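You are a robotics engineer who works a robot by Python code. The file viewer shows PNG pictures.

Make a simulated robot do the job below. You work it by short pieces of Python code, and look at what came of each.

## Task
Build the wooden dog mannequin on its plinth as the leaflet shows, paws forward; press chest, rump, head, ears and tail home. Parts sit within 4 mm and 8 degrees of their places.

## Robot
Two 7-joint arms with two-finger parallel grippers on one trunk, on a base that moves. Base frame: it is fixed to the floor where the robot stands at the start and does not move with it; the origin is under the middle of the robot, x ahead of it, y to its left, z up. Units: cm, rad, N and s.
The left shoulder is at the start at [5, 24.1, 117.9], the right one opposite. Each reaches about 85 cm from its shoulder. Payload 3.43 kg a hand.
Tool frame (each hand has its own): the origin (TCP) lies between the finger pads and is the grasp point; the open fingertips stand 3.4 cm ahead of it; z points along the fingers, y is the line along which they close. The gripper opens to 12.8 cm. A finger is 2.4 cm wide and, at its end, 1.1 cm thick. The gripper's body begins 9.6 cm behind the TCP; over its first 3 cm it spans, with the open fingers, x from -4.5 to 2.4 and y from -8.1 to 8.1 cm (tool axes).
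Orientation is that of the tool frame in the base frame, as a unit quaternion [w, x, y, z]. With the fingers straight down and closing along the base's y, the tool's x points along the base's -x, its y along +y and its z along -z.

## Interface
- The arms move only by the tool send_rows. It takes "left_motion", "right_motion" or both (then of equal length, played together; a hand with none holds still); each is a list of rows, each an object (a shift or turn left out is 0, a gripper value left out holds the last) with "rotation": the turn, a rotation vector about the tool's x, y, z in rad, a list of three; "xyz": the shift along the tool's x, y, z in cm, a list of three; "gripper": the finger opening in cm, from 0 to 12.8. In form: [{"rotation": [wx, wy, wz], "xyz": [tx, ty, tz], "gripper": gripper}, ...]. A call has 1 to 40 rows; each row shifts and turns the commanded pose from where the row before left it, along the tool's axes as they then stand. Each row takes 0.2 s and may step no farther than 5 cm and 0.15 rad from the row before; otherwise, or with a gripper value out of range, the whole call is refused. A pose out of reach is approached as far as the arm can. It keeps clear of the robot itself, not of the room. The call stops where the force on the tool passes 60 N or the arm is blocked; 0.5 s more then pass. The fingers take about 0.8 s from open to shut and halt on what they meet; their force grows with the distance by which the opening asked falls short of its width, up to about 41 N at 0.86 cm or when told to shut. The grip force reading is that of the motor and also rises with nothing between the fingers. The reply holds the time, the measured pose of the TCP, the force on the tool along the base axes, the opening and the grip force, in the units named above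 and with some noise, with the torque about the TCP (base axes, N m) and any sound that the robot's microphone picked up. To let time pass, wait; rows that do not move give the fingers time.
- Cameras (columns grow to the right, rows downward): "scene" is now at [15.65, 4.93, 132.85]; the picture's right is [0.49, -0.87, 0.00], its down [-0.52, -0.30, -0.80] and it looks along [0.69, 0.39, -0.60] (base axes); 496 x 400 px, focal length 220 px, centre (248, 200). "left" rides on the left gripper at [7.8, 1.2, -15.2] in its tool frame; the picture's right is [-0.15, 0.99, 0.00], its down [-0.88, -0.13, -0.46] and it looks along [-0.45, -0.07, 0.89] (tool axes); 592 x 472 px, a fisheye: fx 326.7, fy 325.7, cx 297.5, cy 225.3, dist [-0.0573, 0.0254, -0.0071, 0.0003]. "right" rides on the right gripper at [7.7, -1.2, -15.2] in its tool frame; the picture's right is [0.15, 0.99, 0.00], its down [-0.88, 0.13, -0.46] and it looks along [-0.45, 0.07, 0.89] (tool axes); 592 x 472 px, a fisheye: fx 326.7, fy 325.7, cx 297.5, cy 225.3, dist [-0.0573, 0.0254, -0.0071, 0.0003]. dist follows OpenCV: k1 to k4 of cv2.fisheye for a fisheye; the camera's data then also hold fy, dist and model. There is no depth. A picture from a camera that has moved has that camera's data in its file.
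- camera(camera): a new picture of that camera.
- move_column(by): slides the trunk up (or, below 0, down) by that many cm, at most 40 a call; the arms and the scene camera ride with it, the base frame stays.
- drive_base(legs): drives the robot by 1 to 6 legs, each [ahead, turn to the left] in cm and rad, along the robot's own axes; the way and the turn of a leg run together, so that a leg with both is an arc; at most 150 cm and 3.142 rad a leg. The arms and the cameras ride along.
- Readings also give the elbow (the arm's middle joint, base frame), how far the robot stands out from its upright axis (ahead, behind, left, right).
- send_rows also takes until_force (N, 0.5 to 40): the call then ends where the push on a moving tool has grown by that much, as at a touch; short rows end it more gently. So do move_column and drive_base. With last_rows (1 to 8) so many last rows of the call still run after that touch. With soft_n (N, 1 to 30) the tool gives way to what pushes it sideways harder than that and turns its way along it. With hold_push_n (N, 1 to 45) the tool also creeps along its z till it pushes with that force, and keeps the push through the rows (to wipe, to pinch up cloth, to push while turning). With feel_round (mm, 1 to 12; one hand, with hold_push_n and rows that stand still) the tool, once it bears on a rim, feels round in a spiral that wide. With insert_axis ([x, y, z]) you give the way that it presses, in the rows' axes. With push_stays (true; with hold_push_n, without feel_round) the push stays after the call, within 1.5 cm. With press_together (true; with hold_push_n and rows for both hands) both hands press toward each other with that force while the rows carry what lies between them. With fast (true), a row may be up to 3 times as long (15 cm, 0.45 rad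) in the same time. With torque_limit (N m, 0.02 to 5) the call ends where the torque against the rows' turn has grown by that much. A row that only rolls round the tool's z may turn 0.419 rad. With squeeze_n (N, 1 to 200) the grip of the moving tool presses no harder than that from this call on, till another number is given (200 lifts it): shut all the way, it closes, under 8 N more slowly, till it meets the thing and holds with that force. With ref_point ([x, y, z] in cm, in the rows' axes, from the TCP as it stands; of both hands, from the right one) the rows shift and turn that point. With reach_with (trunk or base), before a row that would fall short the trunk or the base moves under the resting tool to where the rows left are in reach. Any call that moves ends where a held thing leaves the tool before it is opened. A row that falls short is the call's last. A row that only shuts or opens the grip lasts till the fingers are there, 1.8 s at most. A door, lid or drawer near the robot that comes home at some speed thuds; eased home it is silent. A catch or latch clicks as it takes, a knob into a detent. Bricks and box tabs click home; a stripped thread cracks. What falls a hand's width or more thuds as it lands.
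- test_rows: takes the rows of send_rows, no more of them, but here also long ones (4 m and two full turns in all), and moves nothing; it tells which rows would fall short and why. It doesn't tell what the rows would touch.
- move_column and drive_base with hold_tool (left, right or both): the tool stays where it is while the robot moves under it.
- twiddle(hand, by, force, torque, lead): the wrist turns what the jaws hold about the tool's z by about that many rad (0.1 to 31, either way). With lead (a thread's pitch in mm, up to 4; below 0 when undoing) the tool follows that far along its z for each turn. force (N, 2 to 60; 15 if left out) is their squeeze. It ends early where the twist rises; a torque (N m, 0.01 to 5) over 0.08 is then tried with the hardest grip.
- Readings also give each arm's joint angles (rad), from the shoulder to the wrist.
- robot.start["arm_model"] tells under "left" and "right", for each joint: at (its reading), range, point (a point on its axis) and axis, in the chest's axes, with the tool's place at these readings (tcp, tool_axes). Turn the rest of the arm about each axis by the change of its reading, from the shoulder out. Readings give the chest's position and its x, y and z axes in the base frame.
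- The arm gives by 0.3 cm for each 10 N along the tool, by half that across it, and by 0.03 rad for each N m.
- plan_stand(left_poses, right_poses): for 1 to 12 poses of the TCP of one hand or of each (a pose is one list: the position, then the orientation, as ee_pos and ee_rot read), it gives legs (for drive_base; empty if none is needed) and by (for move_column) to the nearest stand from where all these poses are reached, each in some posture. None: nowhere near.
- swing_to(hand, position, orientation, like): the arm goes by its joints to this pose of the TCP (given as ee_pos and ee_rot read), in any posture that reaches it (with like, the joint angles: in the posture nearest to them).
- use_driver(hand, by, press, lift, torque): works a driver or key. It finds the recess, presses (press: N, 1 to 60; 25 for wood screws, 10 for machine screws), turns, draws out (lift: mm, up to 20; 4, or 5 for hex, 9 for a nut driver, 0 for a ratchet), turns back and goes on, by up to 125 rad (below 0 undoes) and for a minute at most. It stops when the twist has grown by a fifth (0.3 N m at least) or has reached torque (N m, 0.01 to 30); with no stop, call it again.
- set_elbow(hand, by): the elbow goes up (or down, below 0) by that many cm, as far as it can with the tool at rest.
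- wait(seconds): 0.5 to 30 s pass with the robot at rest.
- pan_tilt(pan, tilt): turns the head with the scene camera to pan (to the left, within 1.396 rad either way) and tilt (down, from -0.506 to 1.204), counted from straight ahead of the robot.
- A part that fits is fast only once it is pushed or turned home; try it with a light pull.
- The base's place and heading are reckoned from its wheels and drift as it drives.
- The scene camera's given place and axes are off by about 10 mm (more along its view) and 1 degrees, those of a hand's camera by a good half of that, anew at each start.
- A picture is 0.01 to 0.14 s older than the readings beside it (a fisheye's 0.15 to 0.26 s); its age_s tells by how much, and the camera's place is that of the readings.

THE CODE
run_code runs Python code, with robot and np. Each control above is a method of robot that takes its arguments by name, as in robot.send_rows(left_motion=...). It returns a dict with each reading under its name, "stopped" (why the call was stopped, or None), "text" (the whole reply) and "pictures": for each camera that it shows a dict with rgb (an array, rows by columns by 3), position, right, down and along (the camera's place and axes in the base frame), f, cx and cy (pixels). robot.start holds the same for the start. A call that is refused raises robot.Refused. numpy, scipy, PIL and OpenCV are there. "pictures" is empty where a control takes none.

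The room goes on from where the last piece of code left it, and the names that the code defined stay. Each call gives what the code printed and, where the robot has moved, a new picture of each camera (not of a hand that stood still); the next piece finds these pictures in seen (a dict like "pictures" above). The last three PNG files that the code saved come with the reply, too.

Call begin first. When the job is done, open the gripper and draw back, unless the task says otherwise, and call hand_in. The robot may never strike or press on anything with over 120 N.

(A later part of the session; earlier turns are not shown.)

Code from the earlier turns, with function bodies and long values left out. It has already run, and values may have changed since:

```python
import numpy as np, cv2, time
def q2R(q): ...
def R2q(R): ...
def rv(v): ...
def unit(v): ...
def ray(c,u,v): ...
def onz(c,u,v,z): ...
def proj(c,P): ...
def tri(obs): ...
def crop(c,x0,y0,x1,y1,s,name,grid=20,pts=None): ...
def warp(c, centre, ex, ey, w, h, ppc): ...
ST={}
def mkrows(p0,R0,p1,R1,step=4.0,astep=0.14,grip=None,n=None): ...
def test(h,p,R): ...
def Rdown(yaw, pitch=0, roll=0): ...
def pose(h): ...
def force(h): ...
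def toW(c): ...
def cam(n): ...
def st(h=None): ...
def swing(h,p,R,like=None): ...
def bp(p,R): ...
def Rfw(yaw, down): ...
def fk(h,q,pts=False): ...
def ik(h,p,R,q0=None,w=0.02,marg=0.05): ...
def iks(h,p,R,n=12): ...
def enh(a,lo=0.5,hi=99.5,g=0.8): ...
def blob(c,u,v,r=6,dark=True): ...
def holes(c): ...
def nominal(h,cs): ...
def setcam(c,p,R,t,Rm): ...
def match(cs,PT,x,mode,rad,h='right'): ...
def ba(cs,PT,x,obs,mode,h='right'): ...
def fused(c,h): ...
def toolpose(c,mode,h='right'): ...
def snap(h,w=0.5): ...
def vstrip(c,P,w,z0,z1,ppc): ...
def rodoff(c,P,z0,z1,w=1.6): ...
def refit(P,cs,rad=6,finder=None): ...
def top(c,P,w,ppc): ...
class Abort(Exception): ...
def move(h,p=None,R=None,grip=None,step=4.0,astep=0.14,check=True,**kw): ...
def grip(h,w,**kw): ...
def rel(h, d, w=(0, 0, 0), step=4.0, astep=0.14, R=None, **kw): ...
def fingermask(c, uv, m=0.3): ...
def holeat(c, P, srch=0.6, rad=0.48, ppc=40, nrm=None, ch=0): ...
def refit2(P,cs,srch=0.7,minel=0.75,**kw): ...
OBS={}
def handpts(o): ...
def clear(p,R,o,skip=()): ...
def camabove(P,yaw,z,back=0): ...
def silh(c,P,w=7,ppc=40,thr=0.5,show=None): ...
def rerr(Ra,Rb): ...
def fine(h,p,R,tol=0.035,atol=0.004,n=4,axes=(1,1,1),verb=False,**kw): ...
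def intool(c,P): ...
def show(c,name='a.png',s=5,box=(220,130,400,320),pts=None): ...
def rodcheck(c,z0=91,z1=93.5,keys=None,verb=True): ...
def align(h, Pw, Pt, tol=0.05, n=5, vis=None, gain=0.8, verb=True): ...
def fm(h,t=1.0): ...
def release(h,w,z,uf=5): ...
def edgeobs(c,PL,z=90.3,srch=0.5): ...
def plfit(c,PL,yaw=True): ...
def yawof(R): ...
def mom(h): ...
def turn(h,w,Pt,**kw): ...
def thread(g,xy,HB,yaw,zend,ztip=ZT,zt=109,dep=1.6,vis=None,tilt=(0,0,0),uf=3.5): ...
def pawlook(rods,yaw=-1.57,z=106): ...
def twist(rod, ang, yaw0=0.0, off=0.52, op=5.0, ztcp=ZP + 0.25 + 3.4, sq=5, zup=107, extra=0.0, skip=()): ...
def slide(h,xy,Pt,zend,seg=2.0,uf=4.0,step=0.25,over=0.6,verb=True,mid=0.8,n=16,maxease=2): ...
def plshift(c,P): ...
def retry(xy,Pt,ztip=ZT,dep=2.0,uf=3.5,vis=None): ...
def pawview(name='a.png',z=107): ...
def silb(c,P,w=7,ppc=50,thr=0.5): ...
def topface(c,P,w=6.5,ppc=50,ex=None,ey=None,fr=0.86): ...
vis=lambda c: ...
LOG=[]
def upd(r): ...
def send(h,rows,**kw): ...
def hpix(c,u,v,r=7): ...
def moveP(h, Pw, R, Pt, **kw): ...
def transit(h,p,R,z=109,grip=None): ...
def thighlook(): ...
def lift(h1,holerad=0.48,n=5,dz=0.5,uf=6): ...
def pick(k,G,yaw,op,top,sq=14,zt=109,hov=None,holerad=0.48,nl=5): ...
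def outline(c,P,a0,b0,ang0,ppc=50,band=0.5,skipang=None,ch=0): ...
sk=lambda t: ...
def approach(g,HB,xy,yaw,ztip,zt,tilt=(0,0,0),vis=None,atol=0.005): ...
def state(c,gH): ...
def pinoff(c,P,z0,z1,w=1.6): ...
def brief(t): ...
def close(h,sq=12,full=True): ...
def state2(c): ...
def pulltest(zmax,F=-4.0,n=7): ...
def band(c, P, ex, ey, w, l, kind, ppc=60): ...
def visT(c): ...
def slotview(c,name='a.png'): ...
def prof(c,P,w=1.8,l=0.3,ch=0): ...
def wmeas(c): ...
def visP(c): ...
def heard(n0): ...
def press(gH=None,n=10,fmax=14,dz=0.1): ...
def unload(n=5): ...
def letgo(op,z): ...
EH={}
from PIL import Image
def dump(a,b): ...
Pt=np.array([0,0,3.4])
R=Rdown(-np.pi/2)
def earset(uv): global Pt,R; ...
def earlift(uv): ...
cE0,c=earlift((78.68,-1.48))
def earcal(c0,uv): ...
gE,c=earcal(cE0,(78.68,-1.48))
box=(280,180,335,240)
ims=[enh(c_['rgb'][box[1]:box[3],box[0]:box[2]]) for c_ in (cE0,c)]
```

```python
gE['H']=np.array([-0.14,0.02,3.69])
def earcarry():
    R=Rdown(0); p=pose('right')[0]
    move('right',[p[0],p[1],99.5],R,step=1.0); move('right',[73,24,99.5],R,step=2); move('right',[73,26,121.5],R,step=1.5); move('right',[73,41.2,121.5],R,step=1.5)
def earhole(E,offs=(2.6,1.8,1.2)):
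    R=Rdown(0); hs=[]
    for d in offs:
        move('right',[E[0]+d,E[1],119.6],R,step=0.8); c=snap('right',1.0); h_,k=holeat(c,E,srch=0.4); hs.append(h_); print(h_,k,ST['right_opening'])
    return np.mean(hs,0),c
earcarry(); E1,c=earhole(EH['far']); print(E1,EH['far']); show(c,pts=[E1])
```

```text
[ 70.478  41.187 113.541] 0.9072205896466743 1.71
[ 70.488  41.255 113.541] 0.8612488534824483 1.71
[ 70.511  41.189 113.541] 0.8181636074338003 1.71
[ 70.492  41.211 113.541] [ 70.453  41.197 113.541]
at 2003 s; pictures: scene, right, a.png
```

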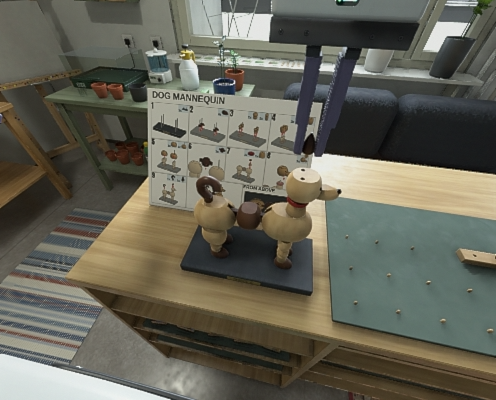

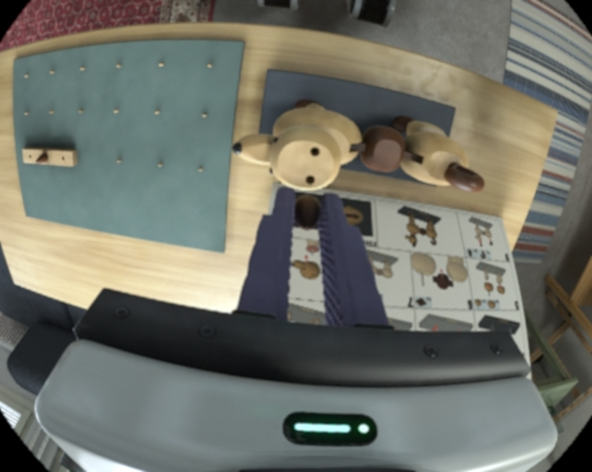

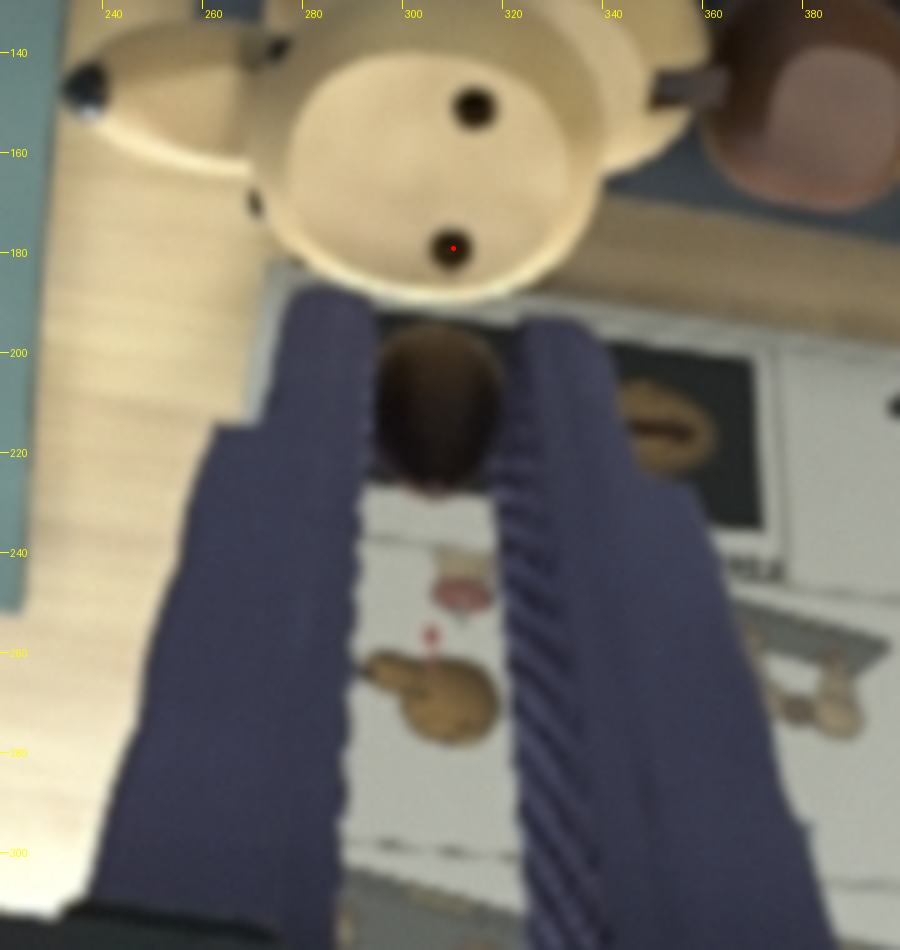

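```python
NR=E1+[-2.09,0.007,0]
def visE(c):
    h_,k=holeat(c,NR,srch=0.4)
    return None if h_ is None or k<0.5 else (h_-NR)[:2]
c,Pt,R=approach(gE,0.95,E1,0,113.55,119.5,vis=visE)
Pt=gE['H'].copy(); n0=len(LOG)
for i in range(5):
    r=rel('right',[0,0,-0.25],step=0.07,until_force=2.0); c=snap('right',0.8); state2(c); print('   vis',visE(c))
    if r['stopped'] or force('right')[2]>2 or (c['P']+c['R']@Pt)[2]<114.0: break
print(heard(n0)); show(c)
s=cam('scene'); show(s,'b.png',s=10,box=(260,120,360,220))
```

```text
align [-0.046 -0.104 -0.309] [-0.064  0.036]
  align [-0.064  0.002 -0.209] [-0.004  0.036]
  align [ 0.04   0.037 -0.101] [-0.017  0.018]
  align [-0.014 -0.103 -0.049] [-0.108  0.067]
  align [-0.032  0.048  0.022] [-0.035 -0.015]
  align [-0.023  0.037  0.024] [-0.024 -0.032]
rot [ 0.002 -0.     0.001]
[ 70.436  41.193 114.625] F [-1.164 -0.121 -0.1  ] M [ 0.01  -0.002  0.01 ] rot [ 0.001 -0.001  0.001] 1.71
   vis [-0.072  0.006]
[ 70.454  41.24  114.408] F [ 0.049 -0.218 -0.4  ] M [ 0.029 -0.007  0.01 ] rot [ 0.001 -0.001  0.   ] 1.71
   vis [-0.03   0.047]
[ 70.507  41.308 114.168] F [ 0.291 -0.485  0.3  ] M [0.032 0.002 0.   ] rot [0.001 0.001 0.001] 1.71
   vis [0.021 0.096]
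[ 70.531  41.218 113.899] F [ 0.655 -0.679 -0.5  ] M [ 0.005 -0.063  0.03 ] rot [ 0.001 -0.     0.002] 1.71
   vis [0.046 0.005]
[]
at 2019 s; pictures: scene, right, a.png, b.png
```

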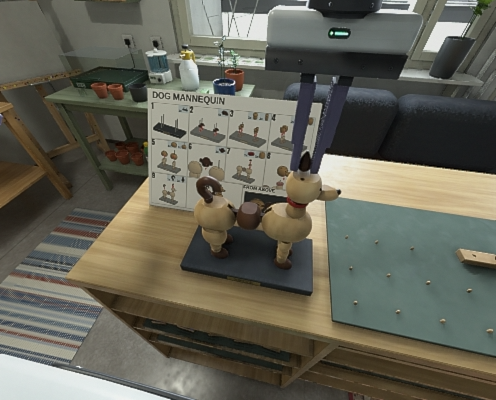

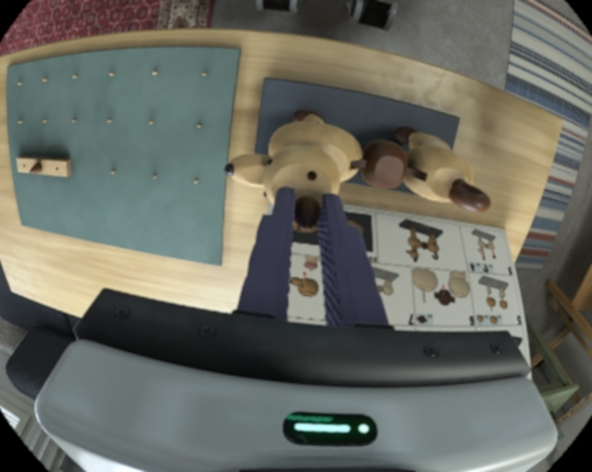

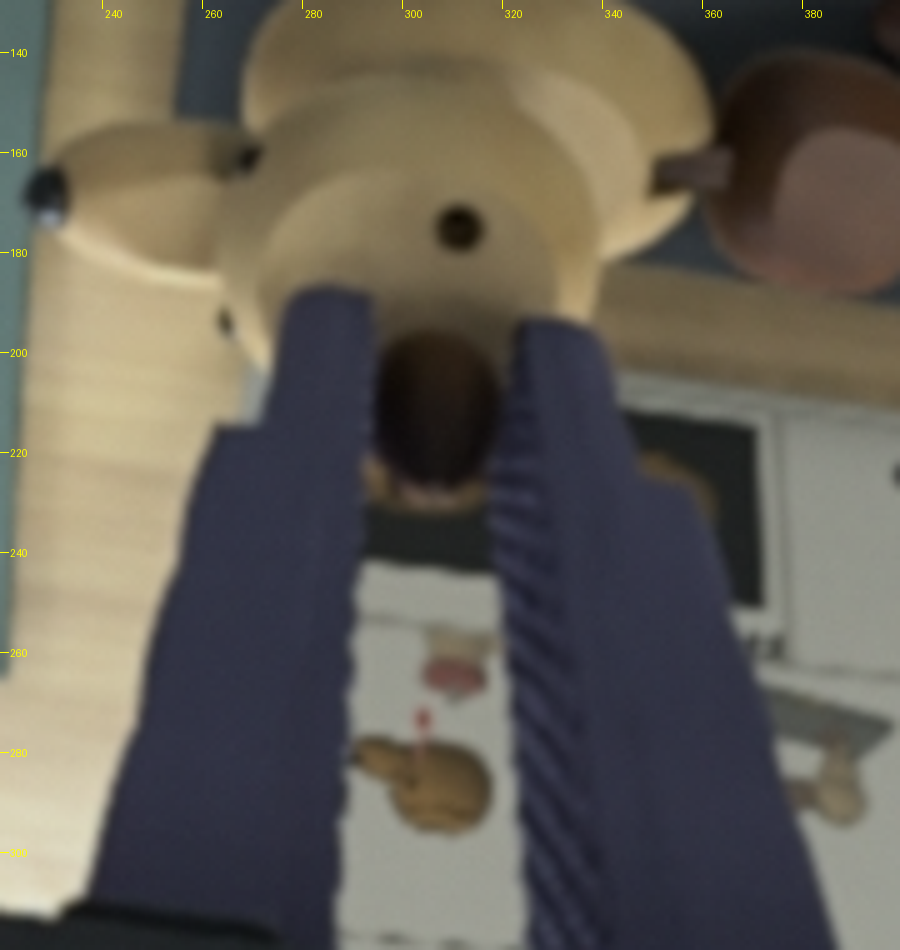

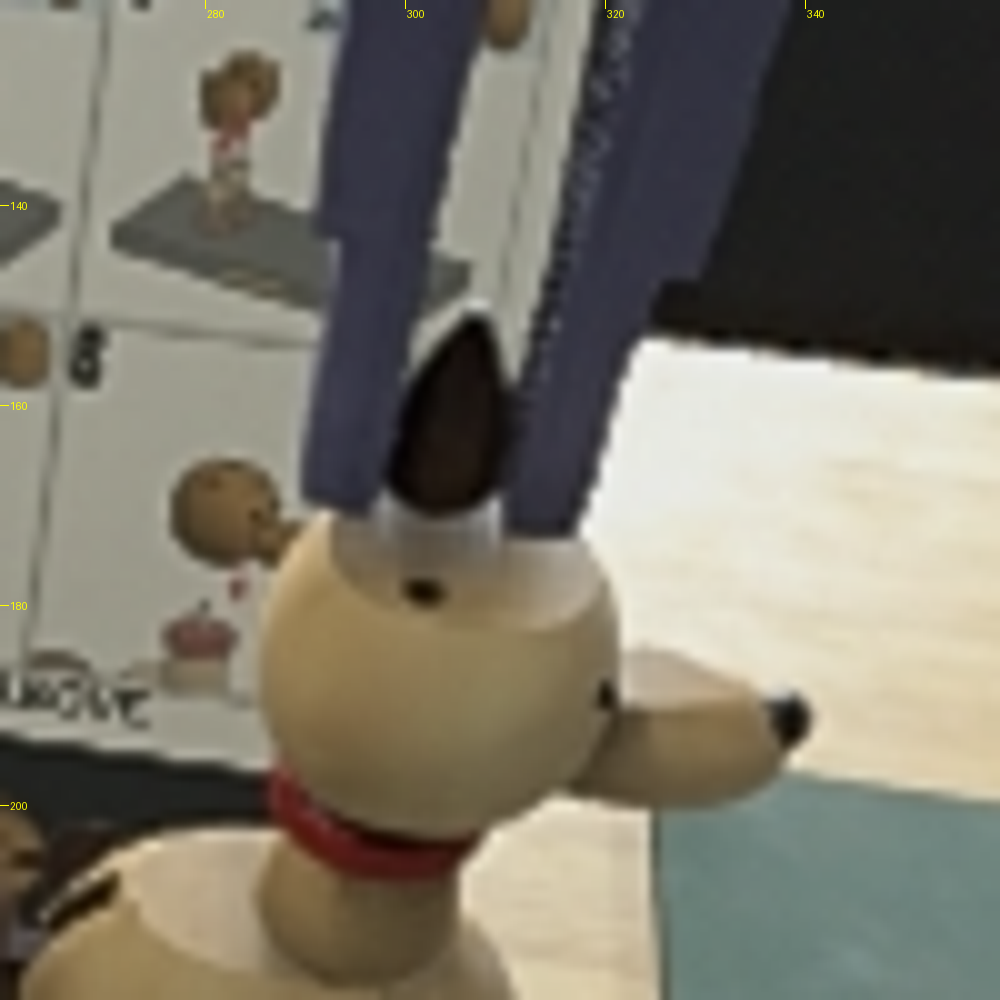

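```python
n0=len(LOG)
rel('right',[0,0,-0.12],step=0.06,until_force=2.0); c=snap('right',0.8); state2(c)
grip('right',0,squeeze_n=12); c=snap('right',1.0); state2(c); print(ST['right_gripper_force'])
for i in range(6):
    f=force('right')
    rel('right',[0,0,-0.08],step=0.04); c=snap('right',0.8); state2(c)
    if force('right')[2]>3.5 or heard(n0): break
print(heard(n0))
```

```text
STOP stopped in row 3 (right hand): the force on the tool changed by as much as 
[ 70.451  41.302 113.756] F [2.207 0.582 0.6  ] M [ 0.051 -0.085 -0.02 ] rot [ 0.001  0.002 -0.   ] 1.71
[ 70.393  41.208 113.727] F [ 2.256  0.364 -0.4  ] M [ 0.017 -0.097 -0.02 ] rot [-0.001  0.005  0.001] 1.76
15.0
[ 70.425  41.253 113.709] F [0.558 0.582 0.6  ] M [ 0.012 -0.034  0.02 ] rot [0.002 0.003 0.001] 1.76
[ 70.431  41.198 113.637] F [ 2.11  -0.218 -0.1  ] M [ 0.017 -0.097  0.02 ] rot [0.    0.005 0.001] 1.76
[ 70.391  41.229 113.508] F [0.752 0.121 1.3  ] M [ 0.032 -0.039  0.03 ] rot [0.002 0.003 0.001] 1.76
[ 70.448  41.252 113.464] F [ 2.013  0.218 -0.7  ] M [ 0.041 -0.082 -0.02 ] rot [0.    0.005 0.002] 1.76
[ 70.435  41.249 113.45 ] F [1.965 0.024 0.3  ] M [ 0.022 -0.078  0.01 ] rot [0.    0.005 0.002] 1.76
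   SOUND heard: snap, pop
[ 70.337  41.211 113.326] F [1.019 1.188 3.4  ] M [ 0.002 -0.032 -0.02 ] rot [0.001 0.004 0.002] 1.76
['heard: snap, pop']
at 2031 s; pictures: scene, right
```

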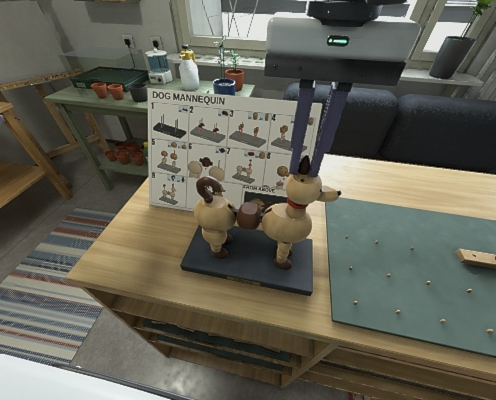

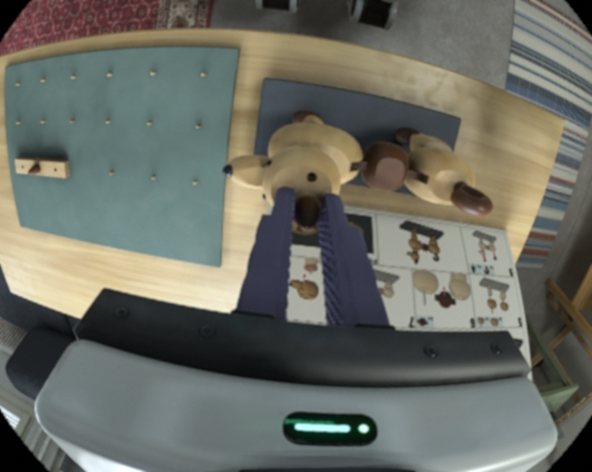

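```python
def fade(op,z):
    n0=len(LOG)
    for sq in (6,2):
        grip('right',0,squeeze_n=sq); c=snap('right',0.8); state2(c); print('  ',ST['right_gripper_force'],heard(n0))
    release('right',op,z,uf=3); print('sounds',heard(n0))
fade(2.9,122)
move('right',[73.5,41.2,122],Rdown(0),step=1.5); c=snap('right',1.0); show(c,box=(220,80,400,270))
s=cam('scene'); show(s,'b.png',s=7,box=(240,130,380,290))
```

```text
[ 70.343  41.205 113.317] F [1.552 0.437 2.7  ] M [-0.036 -0.022  0.02 ] rot [0.002 0.005 0.002] 1.8
   5.2 []
[ 70.363  41.211 113.357] F [ 1.746 -0.437  2.5  ] M [-0.012 -0.049  0.   ] rot [ 0.002 -0.003  0.002] 1.8
   4.2 []
opened 2.9 [0.631 0.873 0.1  ]
sounds []
at 2042 s; pictures: scene, right, a.png, b.png
```

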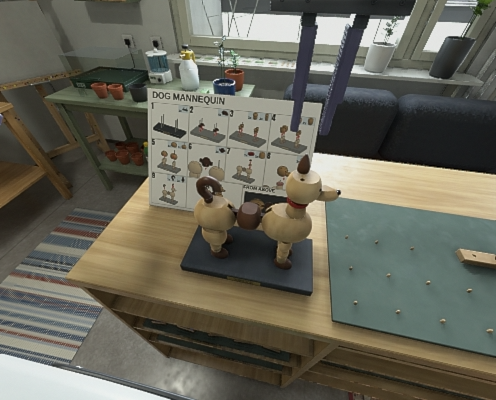

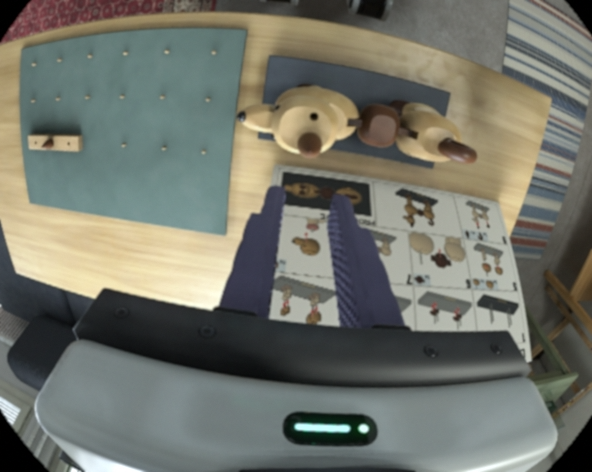

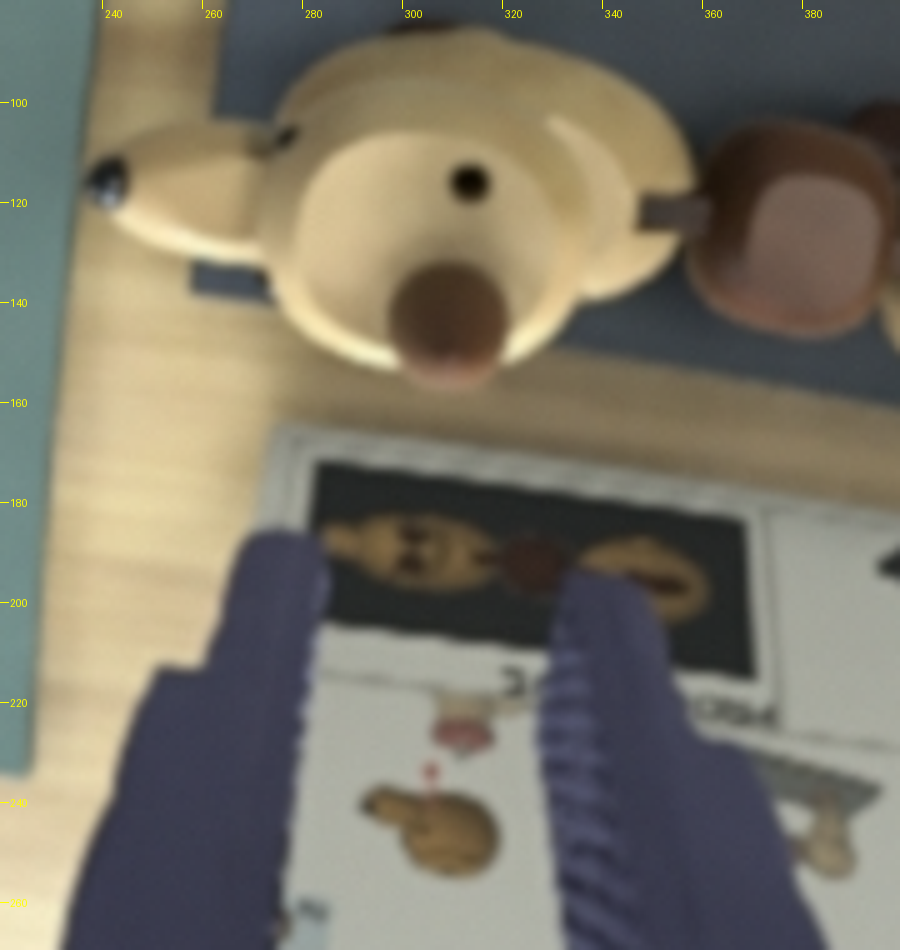

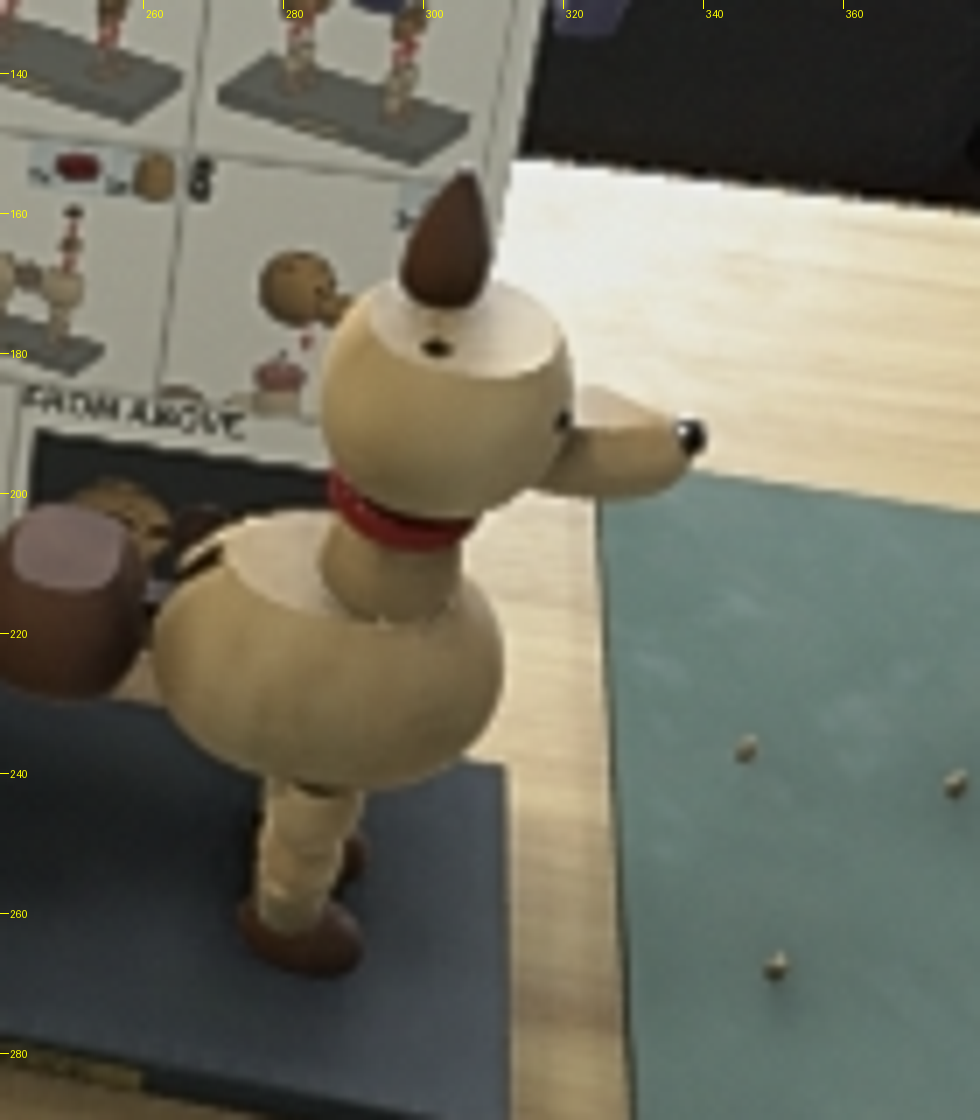

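```python
def tap(xy,ztop,yaw,op,zt,fmax=6,hover=3.8):
    global R,Pt
    R=Rdown(yaw); Pt=np.array([0,0,3.4]); n0=len(LOG)
    transit('right',[xy[0],xy[1],zt],R,zt,grip=op); upd(robot.wait(seconds=0.5))
    if zt-3.4>ztop+hover+0.5: move('right',[xy[0],xy[1],ztop+hover+3.4],R,step=1.2)
    c=align('right',[xy[0],xy[1],ztop+hover],Pt,tol=0.08,n=3,gain=0.8,verb=False)
    if hover>0.8:
        r=rel('right',[0,0,-(hover-0.6)],step=0.3,until_force=2.0)
        if r['stopped']: state2(snap('right')); raise Abort('early touch')
        c=align('right',[xy[0],xy[1],ztop+0.6],Pt,tol=0.08,n=2,gain=0.7,verb=False)
    for i in range(5):
        r=rel('right',[0,0,-0.3],step=0.06,until_force=2.0); c=snap('right',0.8); state2(c)
        if r['stopped'] or force('right')[2]>2: break
    for i in range(8):
        if force('right')[2]>fmax: break
        rel('right',[0,0,-0.08],step=0.04); c=snap('right',0.8); state2(c)
    rel('right',[0,0,0.7],step=0.1); r=rel('right',[0,0,hover-0.3],step=0.4,until_force=3); print('sounds',heard(n0))
    return c
c=tap((69.4,41.2),113.45,0,2.35,121,fmax=5)
s=cam('scene'); show(s,'b.png',s=7,box=(240,130,380,290))
```

```text
[ 69.418  41.215 113.791] F [-0.388  0.509  0.   ] M [ 0.005  0.019 -0.03 ] rot [ 0.003 -0.001  0.   ] 2.3
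   STOP stopped in row 5 (right hand): the force on the tool changed by as much as 
[ 69.396  41.246 113.49 ] F [0.558 0.17  0.2  ] M [-0.015  0.024 -0.01 ] rot [ 0.002 -0.001 -0.001] 2.3
[ 69.403  41.247 113.488] F [0.776 0.218 2.3  ] M [ 0.015  0.017 -0.01 ] rot [ 0.002 -0.001 -0.   ] 2.3
[ 69.398  41.233 113.487] F [ 0.121 -0.752  3.6  ] M [-0.017 -0.027  0.01 ] rot [ 0.001 -0.     0.   ] 2.3
[ 69.398  41.233 113.487] F [ 0.509 -0.437  5.1  ] M [-0.022  0.036  0.01 ] rot [ 0.001 -0.     0.   ] 2.3
sounds []
at 2063 s; pictures: scene, right, b.png
```

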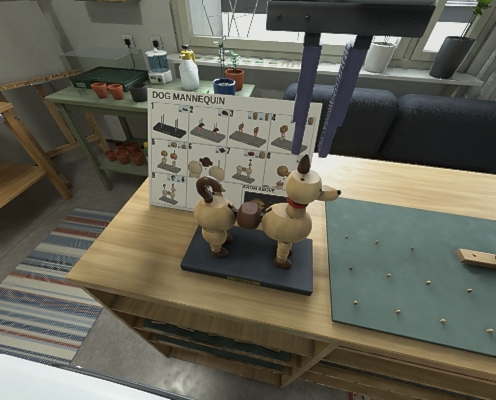

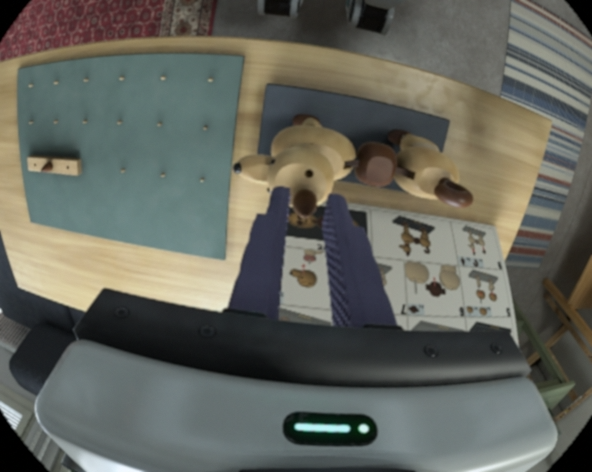

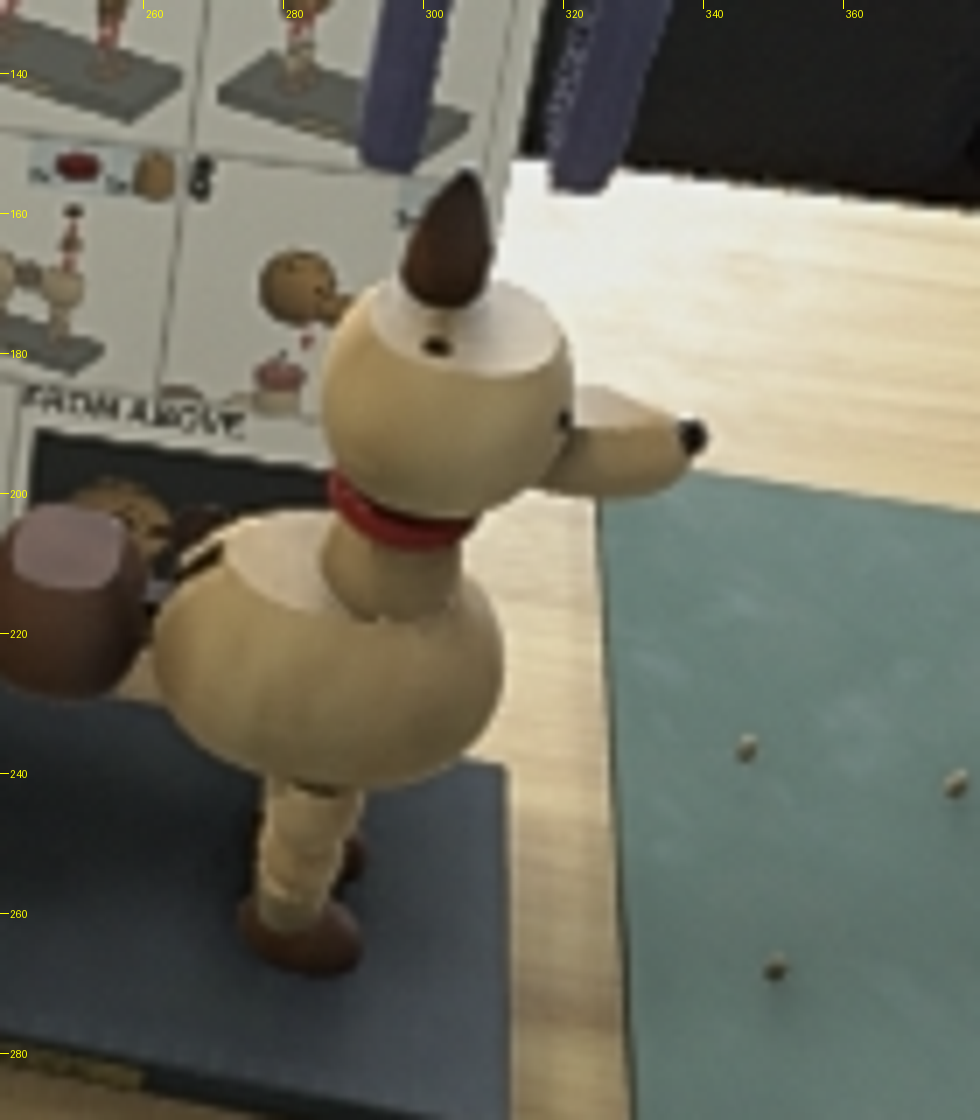

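```python
R=Rdown(0); OBS.pop('ear1',None)
move('right',[69.4,41.2,123],R,step=1.0); move('right',[73,20,123],R); move('right',[77,0,106],R)
c=earset((78.72,-6.46)); show(c,pts=[[78.72,-6.46,90.3],[78.72,-6.46,93.55]])
```

```text
Traceback (most recent call last):
  File "code157", line 3, in <module>
    c=earset((78.72,-6.46)); show(c,pts=[[78.72,-6.46,90.3],[78.72,-6.46,93.55]])
  File "code149", line 4, in earset
    move('right',[uv[0],uv[1],102],R,grip=3.2,step=2.5)
    ~~~~^^^^^^^^^^^^^^^^^^^^^^^^^^^^^^^^^^^^^^^^^^^^^^^
  File "code27", line 11, in move
    if 'fall short' in t: raise Abort(t)
                          ^^^^^^^^^^^^^^
Abort: right hand would fall short: row 2 (row 2: joint 7 at its end (1 is at the shoulder); short by 0.5 cm and 0.0 rad; another posture of the arm reaches the last pose; with reach_with the robot looks for a place from which the rows are in reach)
at 2068 s; pictures: scene, right
```

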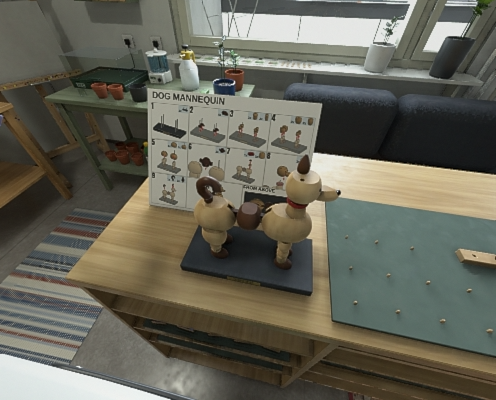

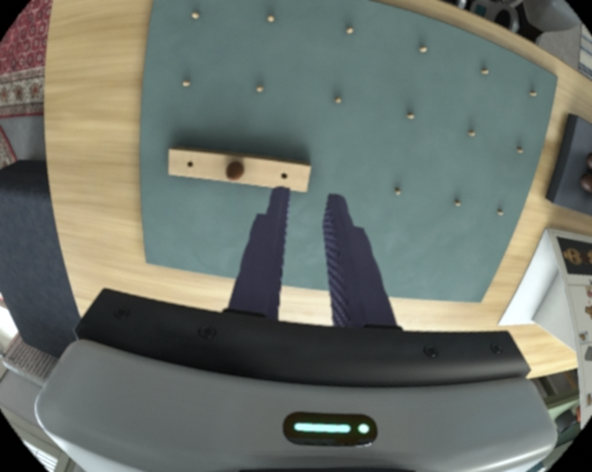

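```python
print(ST['right_joint angles'],ST['right_elbow'])
r=robot.set_elbow(hand='right',by=-5); upd(r); print(ST['right_joint angles'],ST['right_elbow'])
p0,R0=pose('right'); R=Rdown(0)
rows=mkrows(p0,R0,np.array([78.7,-6.5,102]),R,4,0.14)+mkrows(np.array([78.7,-6.5,102]),R,np.array([78.7,-7,93.7]),R,4,0.14)+mkrows(np.array([78.7,-7,93.7]),R,np.array([82.5,-7,97]),R,4,0.14)
print(robot.test_rows(right_motion=rows)['text'])
```

```text
[2.096, 1.035, -1.976, 1.408, -1.319, 1.667, -2.824] [48.29, 4.41, 126.37]
[1.819, 1.065, -1.564, 1.412, -1.484, 1.81, -2.794] [49.17, 4.25, 122.02]
right hand would fall short: row 3, 7, 8 (row 3: joint 7 at its end (1 is at the shoulder); short by 0.7 cm and 0.0 rad; another posture of the arm reaches the last pose; with reach_with the robot looks for a place from which the rows are in reach)
at 2069 s; pictures: scene
```

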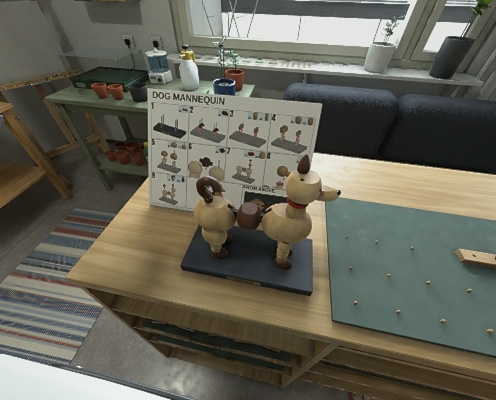

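```python
YE=-0.13
p0,R0=pose('right'); R=Rdown(YE)
rows=mkrows(p0,R0,np.array([78.7,-6.5,102]),R,4,0.14)+mkrows(np.array([78.7,-6.5,102]),R,np.array([78.7,-7,93.7]),R,4,0.14)+mkrows(np.array([78.7,-7,93.7]),R,np.array([82.5,-7,97]),R,4,0.14)
t=robot.test_rows(right_motion=rows)['text']; print(t); assert 'fall short' not in t
def earset(uv,yaw):
    global R,Pt
    R=Rdown(yaw); Pt=np.array([0,0,3.4])
    move('right',[uv[0],uv[1],100],R,grip=3.2,step=2.5)
    for i in range(3):
        c=snap('right'); w=rerr(c['R'],R)
        if np.abs(w).max()<0.005: break
        rel('right',[0,0,0],0.8*w)
    align('right',[uv[0],uv[1],95],Pt,tol=0.12,n=2,gain=0.9)
    r=rel('right',[0,0,-4],step=0.6,until_force=4)
    c=align('right',[uv[0],uv[1],90.9],Pt,tol=0.05,n=4,gain=0.7)
    r=rel('right',[0,0,90.45-(c['P']+c['R']@Pt)[2]],step=0.06,until_force=2.0); c=snap('right',0.8); state2(c)
    return c
c=earset((78.72,-6.45),YE); print(ST['right_joint angles']); show(c,pts=[[78.72,-6.45,90.3],[78.72,-6.45,93.55]])
```

```text
every row is in reach
  align [-0.011  0.167 -1.749] None
  align [-0.094  0.018 -0.301] None
  align [-0.043 -0.028 -0.017] None
  align [0.022 0.108 0.013] None
  align [-0.018  0.068  0.036] None
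  align [0.005 0.102 0.036] None
  align [-0.043 -0.011 -0.045] None
[78.622 -6.316 90.486] F [ 0.461 -0.218 -0.2  ] M [ 0.002 -0.032  0.01 ] rot [ 0.002 -0.001  0.003] 3.21
[1.583, 1.084, -1.611, 1.225, -1.557, 1.546, -2.882]
at 2082 s; pictures: scene, right, a.png
```

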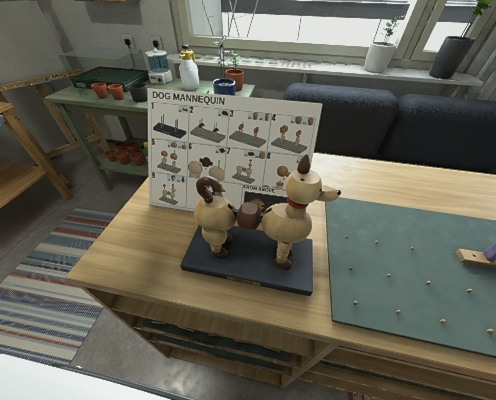

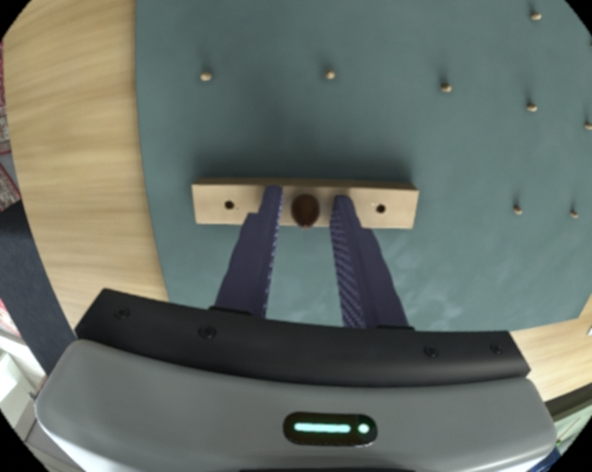

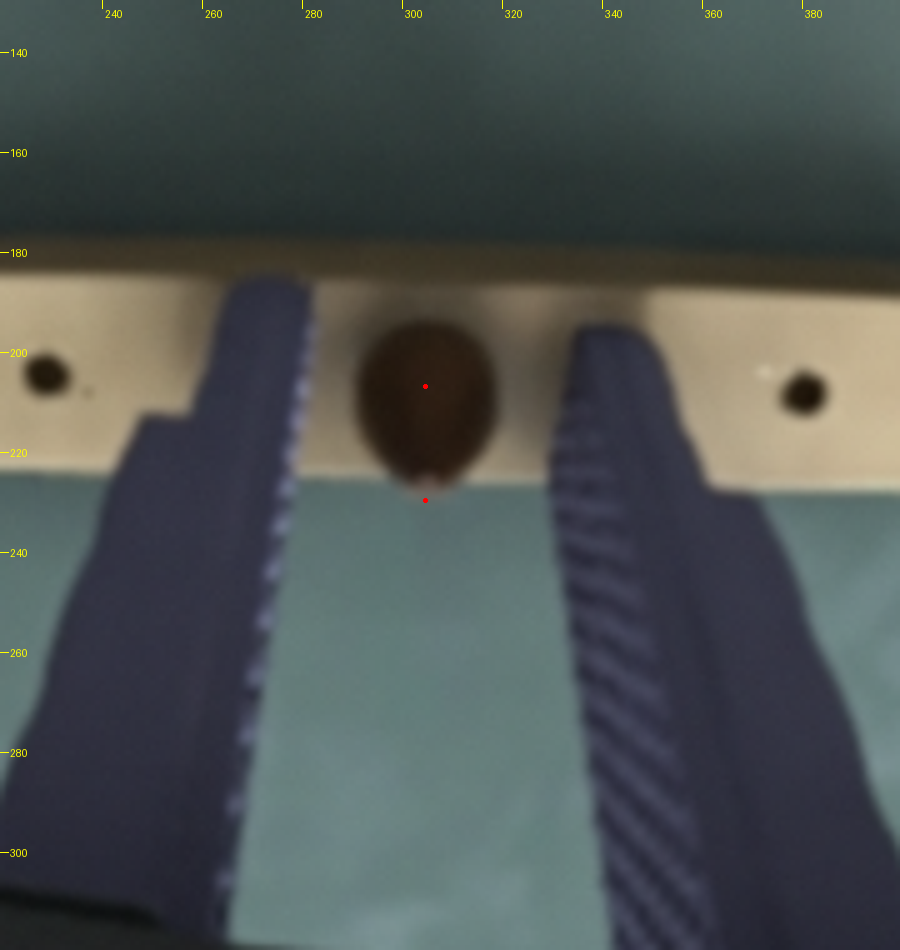

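```python
for i in range(4):
    c=snap('right',0.6); e=np.array([78.68,-6.45,90.52])-(c['P']+c['R']@Pt); print(e)
    if abs(e[1])<0.05 and abs(e[2])<0.1: break
    rel('right',e*[0.3,0.7,0.6],step=0.05)
close('right',sq=8,full=True); cE0=snap('right',0.8); state2(cE0)
for i in range(5):
    r=rel('right',[0,0,0.35],step=0.1,until_force=6); c=snap('right',0.6); state2(c)
    if r['stopped']: break
gE2,c=earcal(cE0,(78.72,-6.45))
ims=[enh(c_['rgb'][box[1]:box[3],box[0]:box[2]]) for c_ in (cE0,c)]
Image.fromarray(np.hstack(ims)).resize((1100,600),Image.BICUBIC).save('a.png')
```

```text
[ 0.058 -0.132  0.034]
[ 0.007 -0.05   0.068]
[0.051 0.056 0.116]
[-0.088  0.08   0.003]
closed 1.71 38.2 F [-1.552  0.388  0.3  ]
[78.699 -6.386 90.522] F [ 0.097 -0.849 -0.9  ] M [ 0.012 -0.034  0.01 ] rot [ 0.002 -0.001  0.003] 1.71
[78.644 -6.33  90.93 ] F [ 0.194 -0.049  0.5  ] M [ 0.017 -0.015 -0.05 ] rot [ 0.001 -0.     0.002] 1.71
[78.704 -6.372 91.225] F [-0.364  0.606 -1.   ] M [ 0.005  0.019 -0.02 ] rot [ 0.001 -0.001  0.004] 1.71
[78.656 -6.442 91.601] F [ 0.243  0.97  -0.7  ] M [ 0.01  -0.044  0.03 ] rot [ 0.002 -0.     0.003] 1.71
[78.626 -6.441 91.995] F [-0.558 -0.994  0.7  ] M [-0.005 -0.019  0.   ] rot [ 0.002 -0.001  0.003] 1.71
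[78.654 -6.4   92.295] F [-0.17  -0.267 -0.1  ] M [0.015 0.017 0.   ] rot [ 0.002 -0.001  0.004] 1.71
[78.724 -6.436 90.3  ] 0.8733443945875805 1.71
[78.693 -6.417 90.3  ] 0.9119623348793058 1.71
{'H': array([-0.015, -0.039,  3.622]), 'up': array([ 0.   , -0.002, -1.   ])}
at 2104 s; pictures: scene, right, a.png
```

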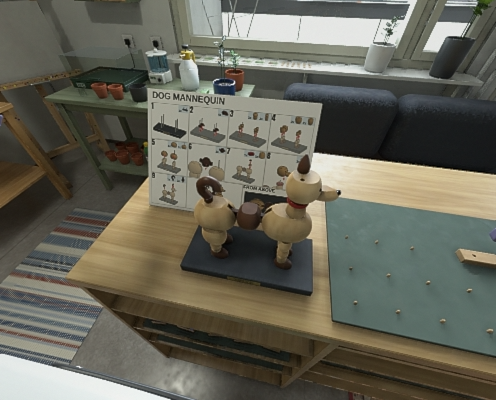

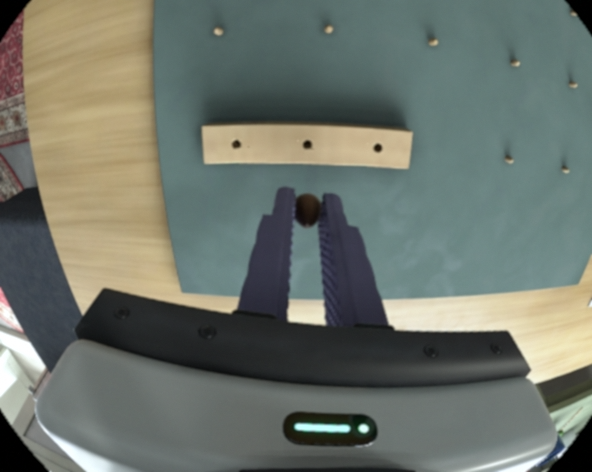

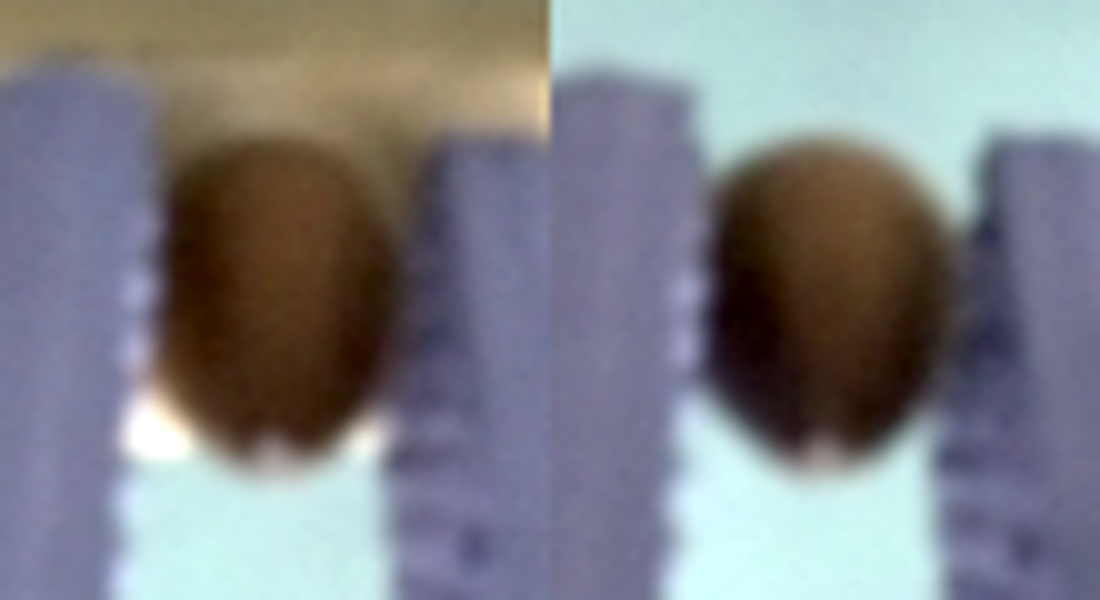

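```python
gE2['H']=np.array([-0.015,-0.01,3.62]); YP=-0.1
R=Rdown(YE); p=pose('right')[0]
move('right',[p[0],p[1],99.5],R,step=1.0); R=Rdown(YP); move('right',[72,24,99.5],R,step=2); move('right',[71,26,123],R,step=1.5); move('right',[70.5,41.0,123],R,step=1.5)
E0=np.array([68.39,41.21,113.5]); hs=[]
for p in ([70.3,41.0,122.5],[69.3,41.1,122.5],[68.4,41.2,122.5],[68.4,41.2,121.6]):
    move('right',p,R,step=0.8); c=snap('right',1.0); h_,k=holeat(c,E0,srch=0.4); hs.append(h_); print(h_,k,ST['right_opening'])
E2=np.mean(hs,0); show(c,pts=[E2])
```

```text
[ 68.307  41.244 113.5  ] 0.8638839632811353 1.71
[ 68.29   41.273 113.5  ] 0.8358140407504989 1.71
[ 68.293  41.184 113.5  ] 0.8288827864330667 1.71
[ 68.309  41.245 113.5  ] 0.79564314340338 1.71
at 2122 s; pictures: scene, right, a.png
```

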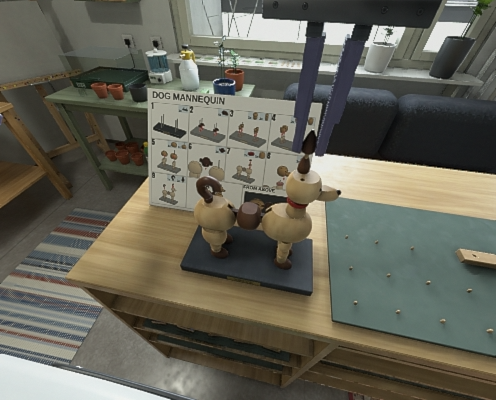

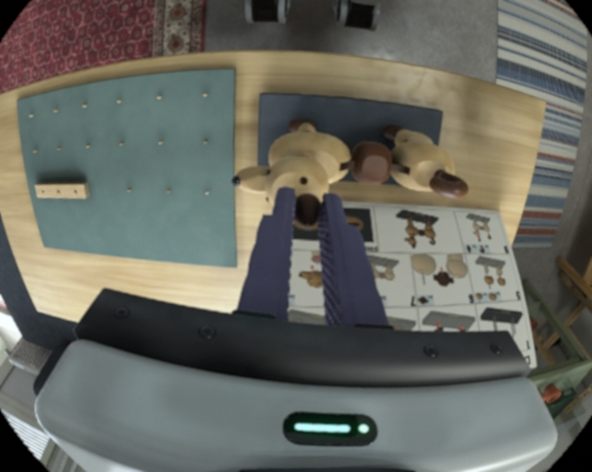

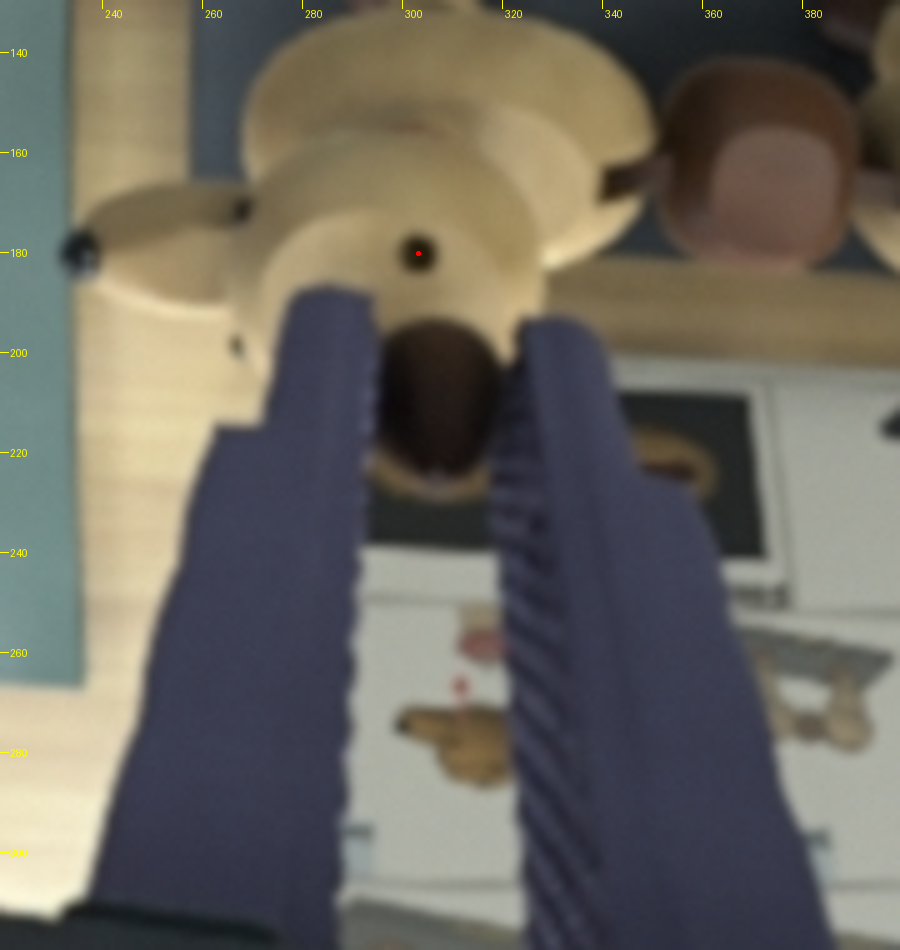

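```python
E2=np.array([68.32,41.24,113.48]); R=Rdown(YP)
move('right',[68.32,41.24,119.2],R,step=0.6,until_force=2.5)
for i in range(3):
    c=snap('right'); w=rerr(c['R'],R)
    if np.abs(w).max()<0.005: break
    rel('right',[0,0,0],0.8*w)
Pt=gE2['H'].copy(); c=align('right',E2+[0,0,1.25],Pt,tol=0.045,n=6,gain=0.7)
n0=len(LOG)
for i in range(6):
    e=(E2-(c['P']+c['R']@Pt))[:2]; f=force('right')[:2]
    e=np.clip(0.3*e,-0.03,0.03) if np.abs(f).max()<1.3 else np.clip(0.015*f,-0.04,0.04)
    r=rel('right',[e[0],e[1],-0.22],step=0.07,until_force=2.0); c=snap('right',0.8); state2(c)
    if r['stopped'] or force('right')[2]>2 or (c['P']+c['R']@Pt)[2]<113.85: break
print(heard(n0)); show(c)
s=cam('scene'); show(s,'b.png',s=10,box=(260,120,360,220))
```

```text
align [ 0.05   0.031 -0.83 ] None
  align [-0.035  0.073 -0.247] None
  align [-0.014 -0.123 -0.126] None
  align [-0.021 -0.115 -0.133] None
  align [ 0.006  0.045 -0.174] None
  align [ 0.116  0.058 -0.012] None
  align [-0.047  0.013  0.075] None
[ 68.405  41.242 114.545] F [0.243 0.146 0.7  ] M [ 0.012  0.007 -0.01 ] rot [-0.001 -0.002  0.005] 1.71
[ 68.367  41.236 114.285] F [-0.073  0.121  0.2  ] M [-0.005 -0.019  0.04 ] rot [-0.002 -0.003  0.005] 1.71
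[ 68.302  41.327 114.086] F [ 0.388 -0.097  0.1  ] M [-0.027  0.017 -0.01 ] rot [-0.002 -0.003  0.005] 1.71
[ 68.329  41.169 113.837] F [ 0.194  0.364 -1.1  ] M [0.002 0.01  0.   ] rot [-0.002 -0.003  0.004] 1.71
[]
at 2138 s; pictures: scene, right, a.png, b.png
```

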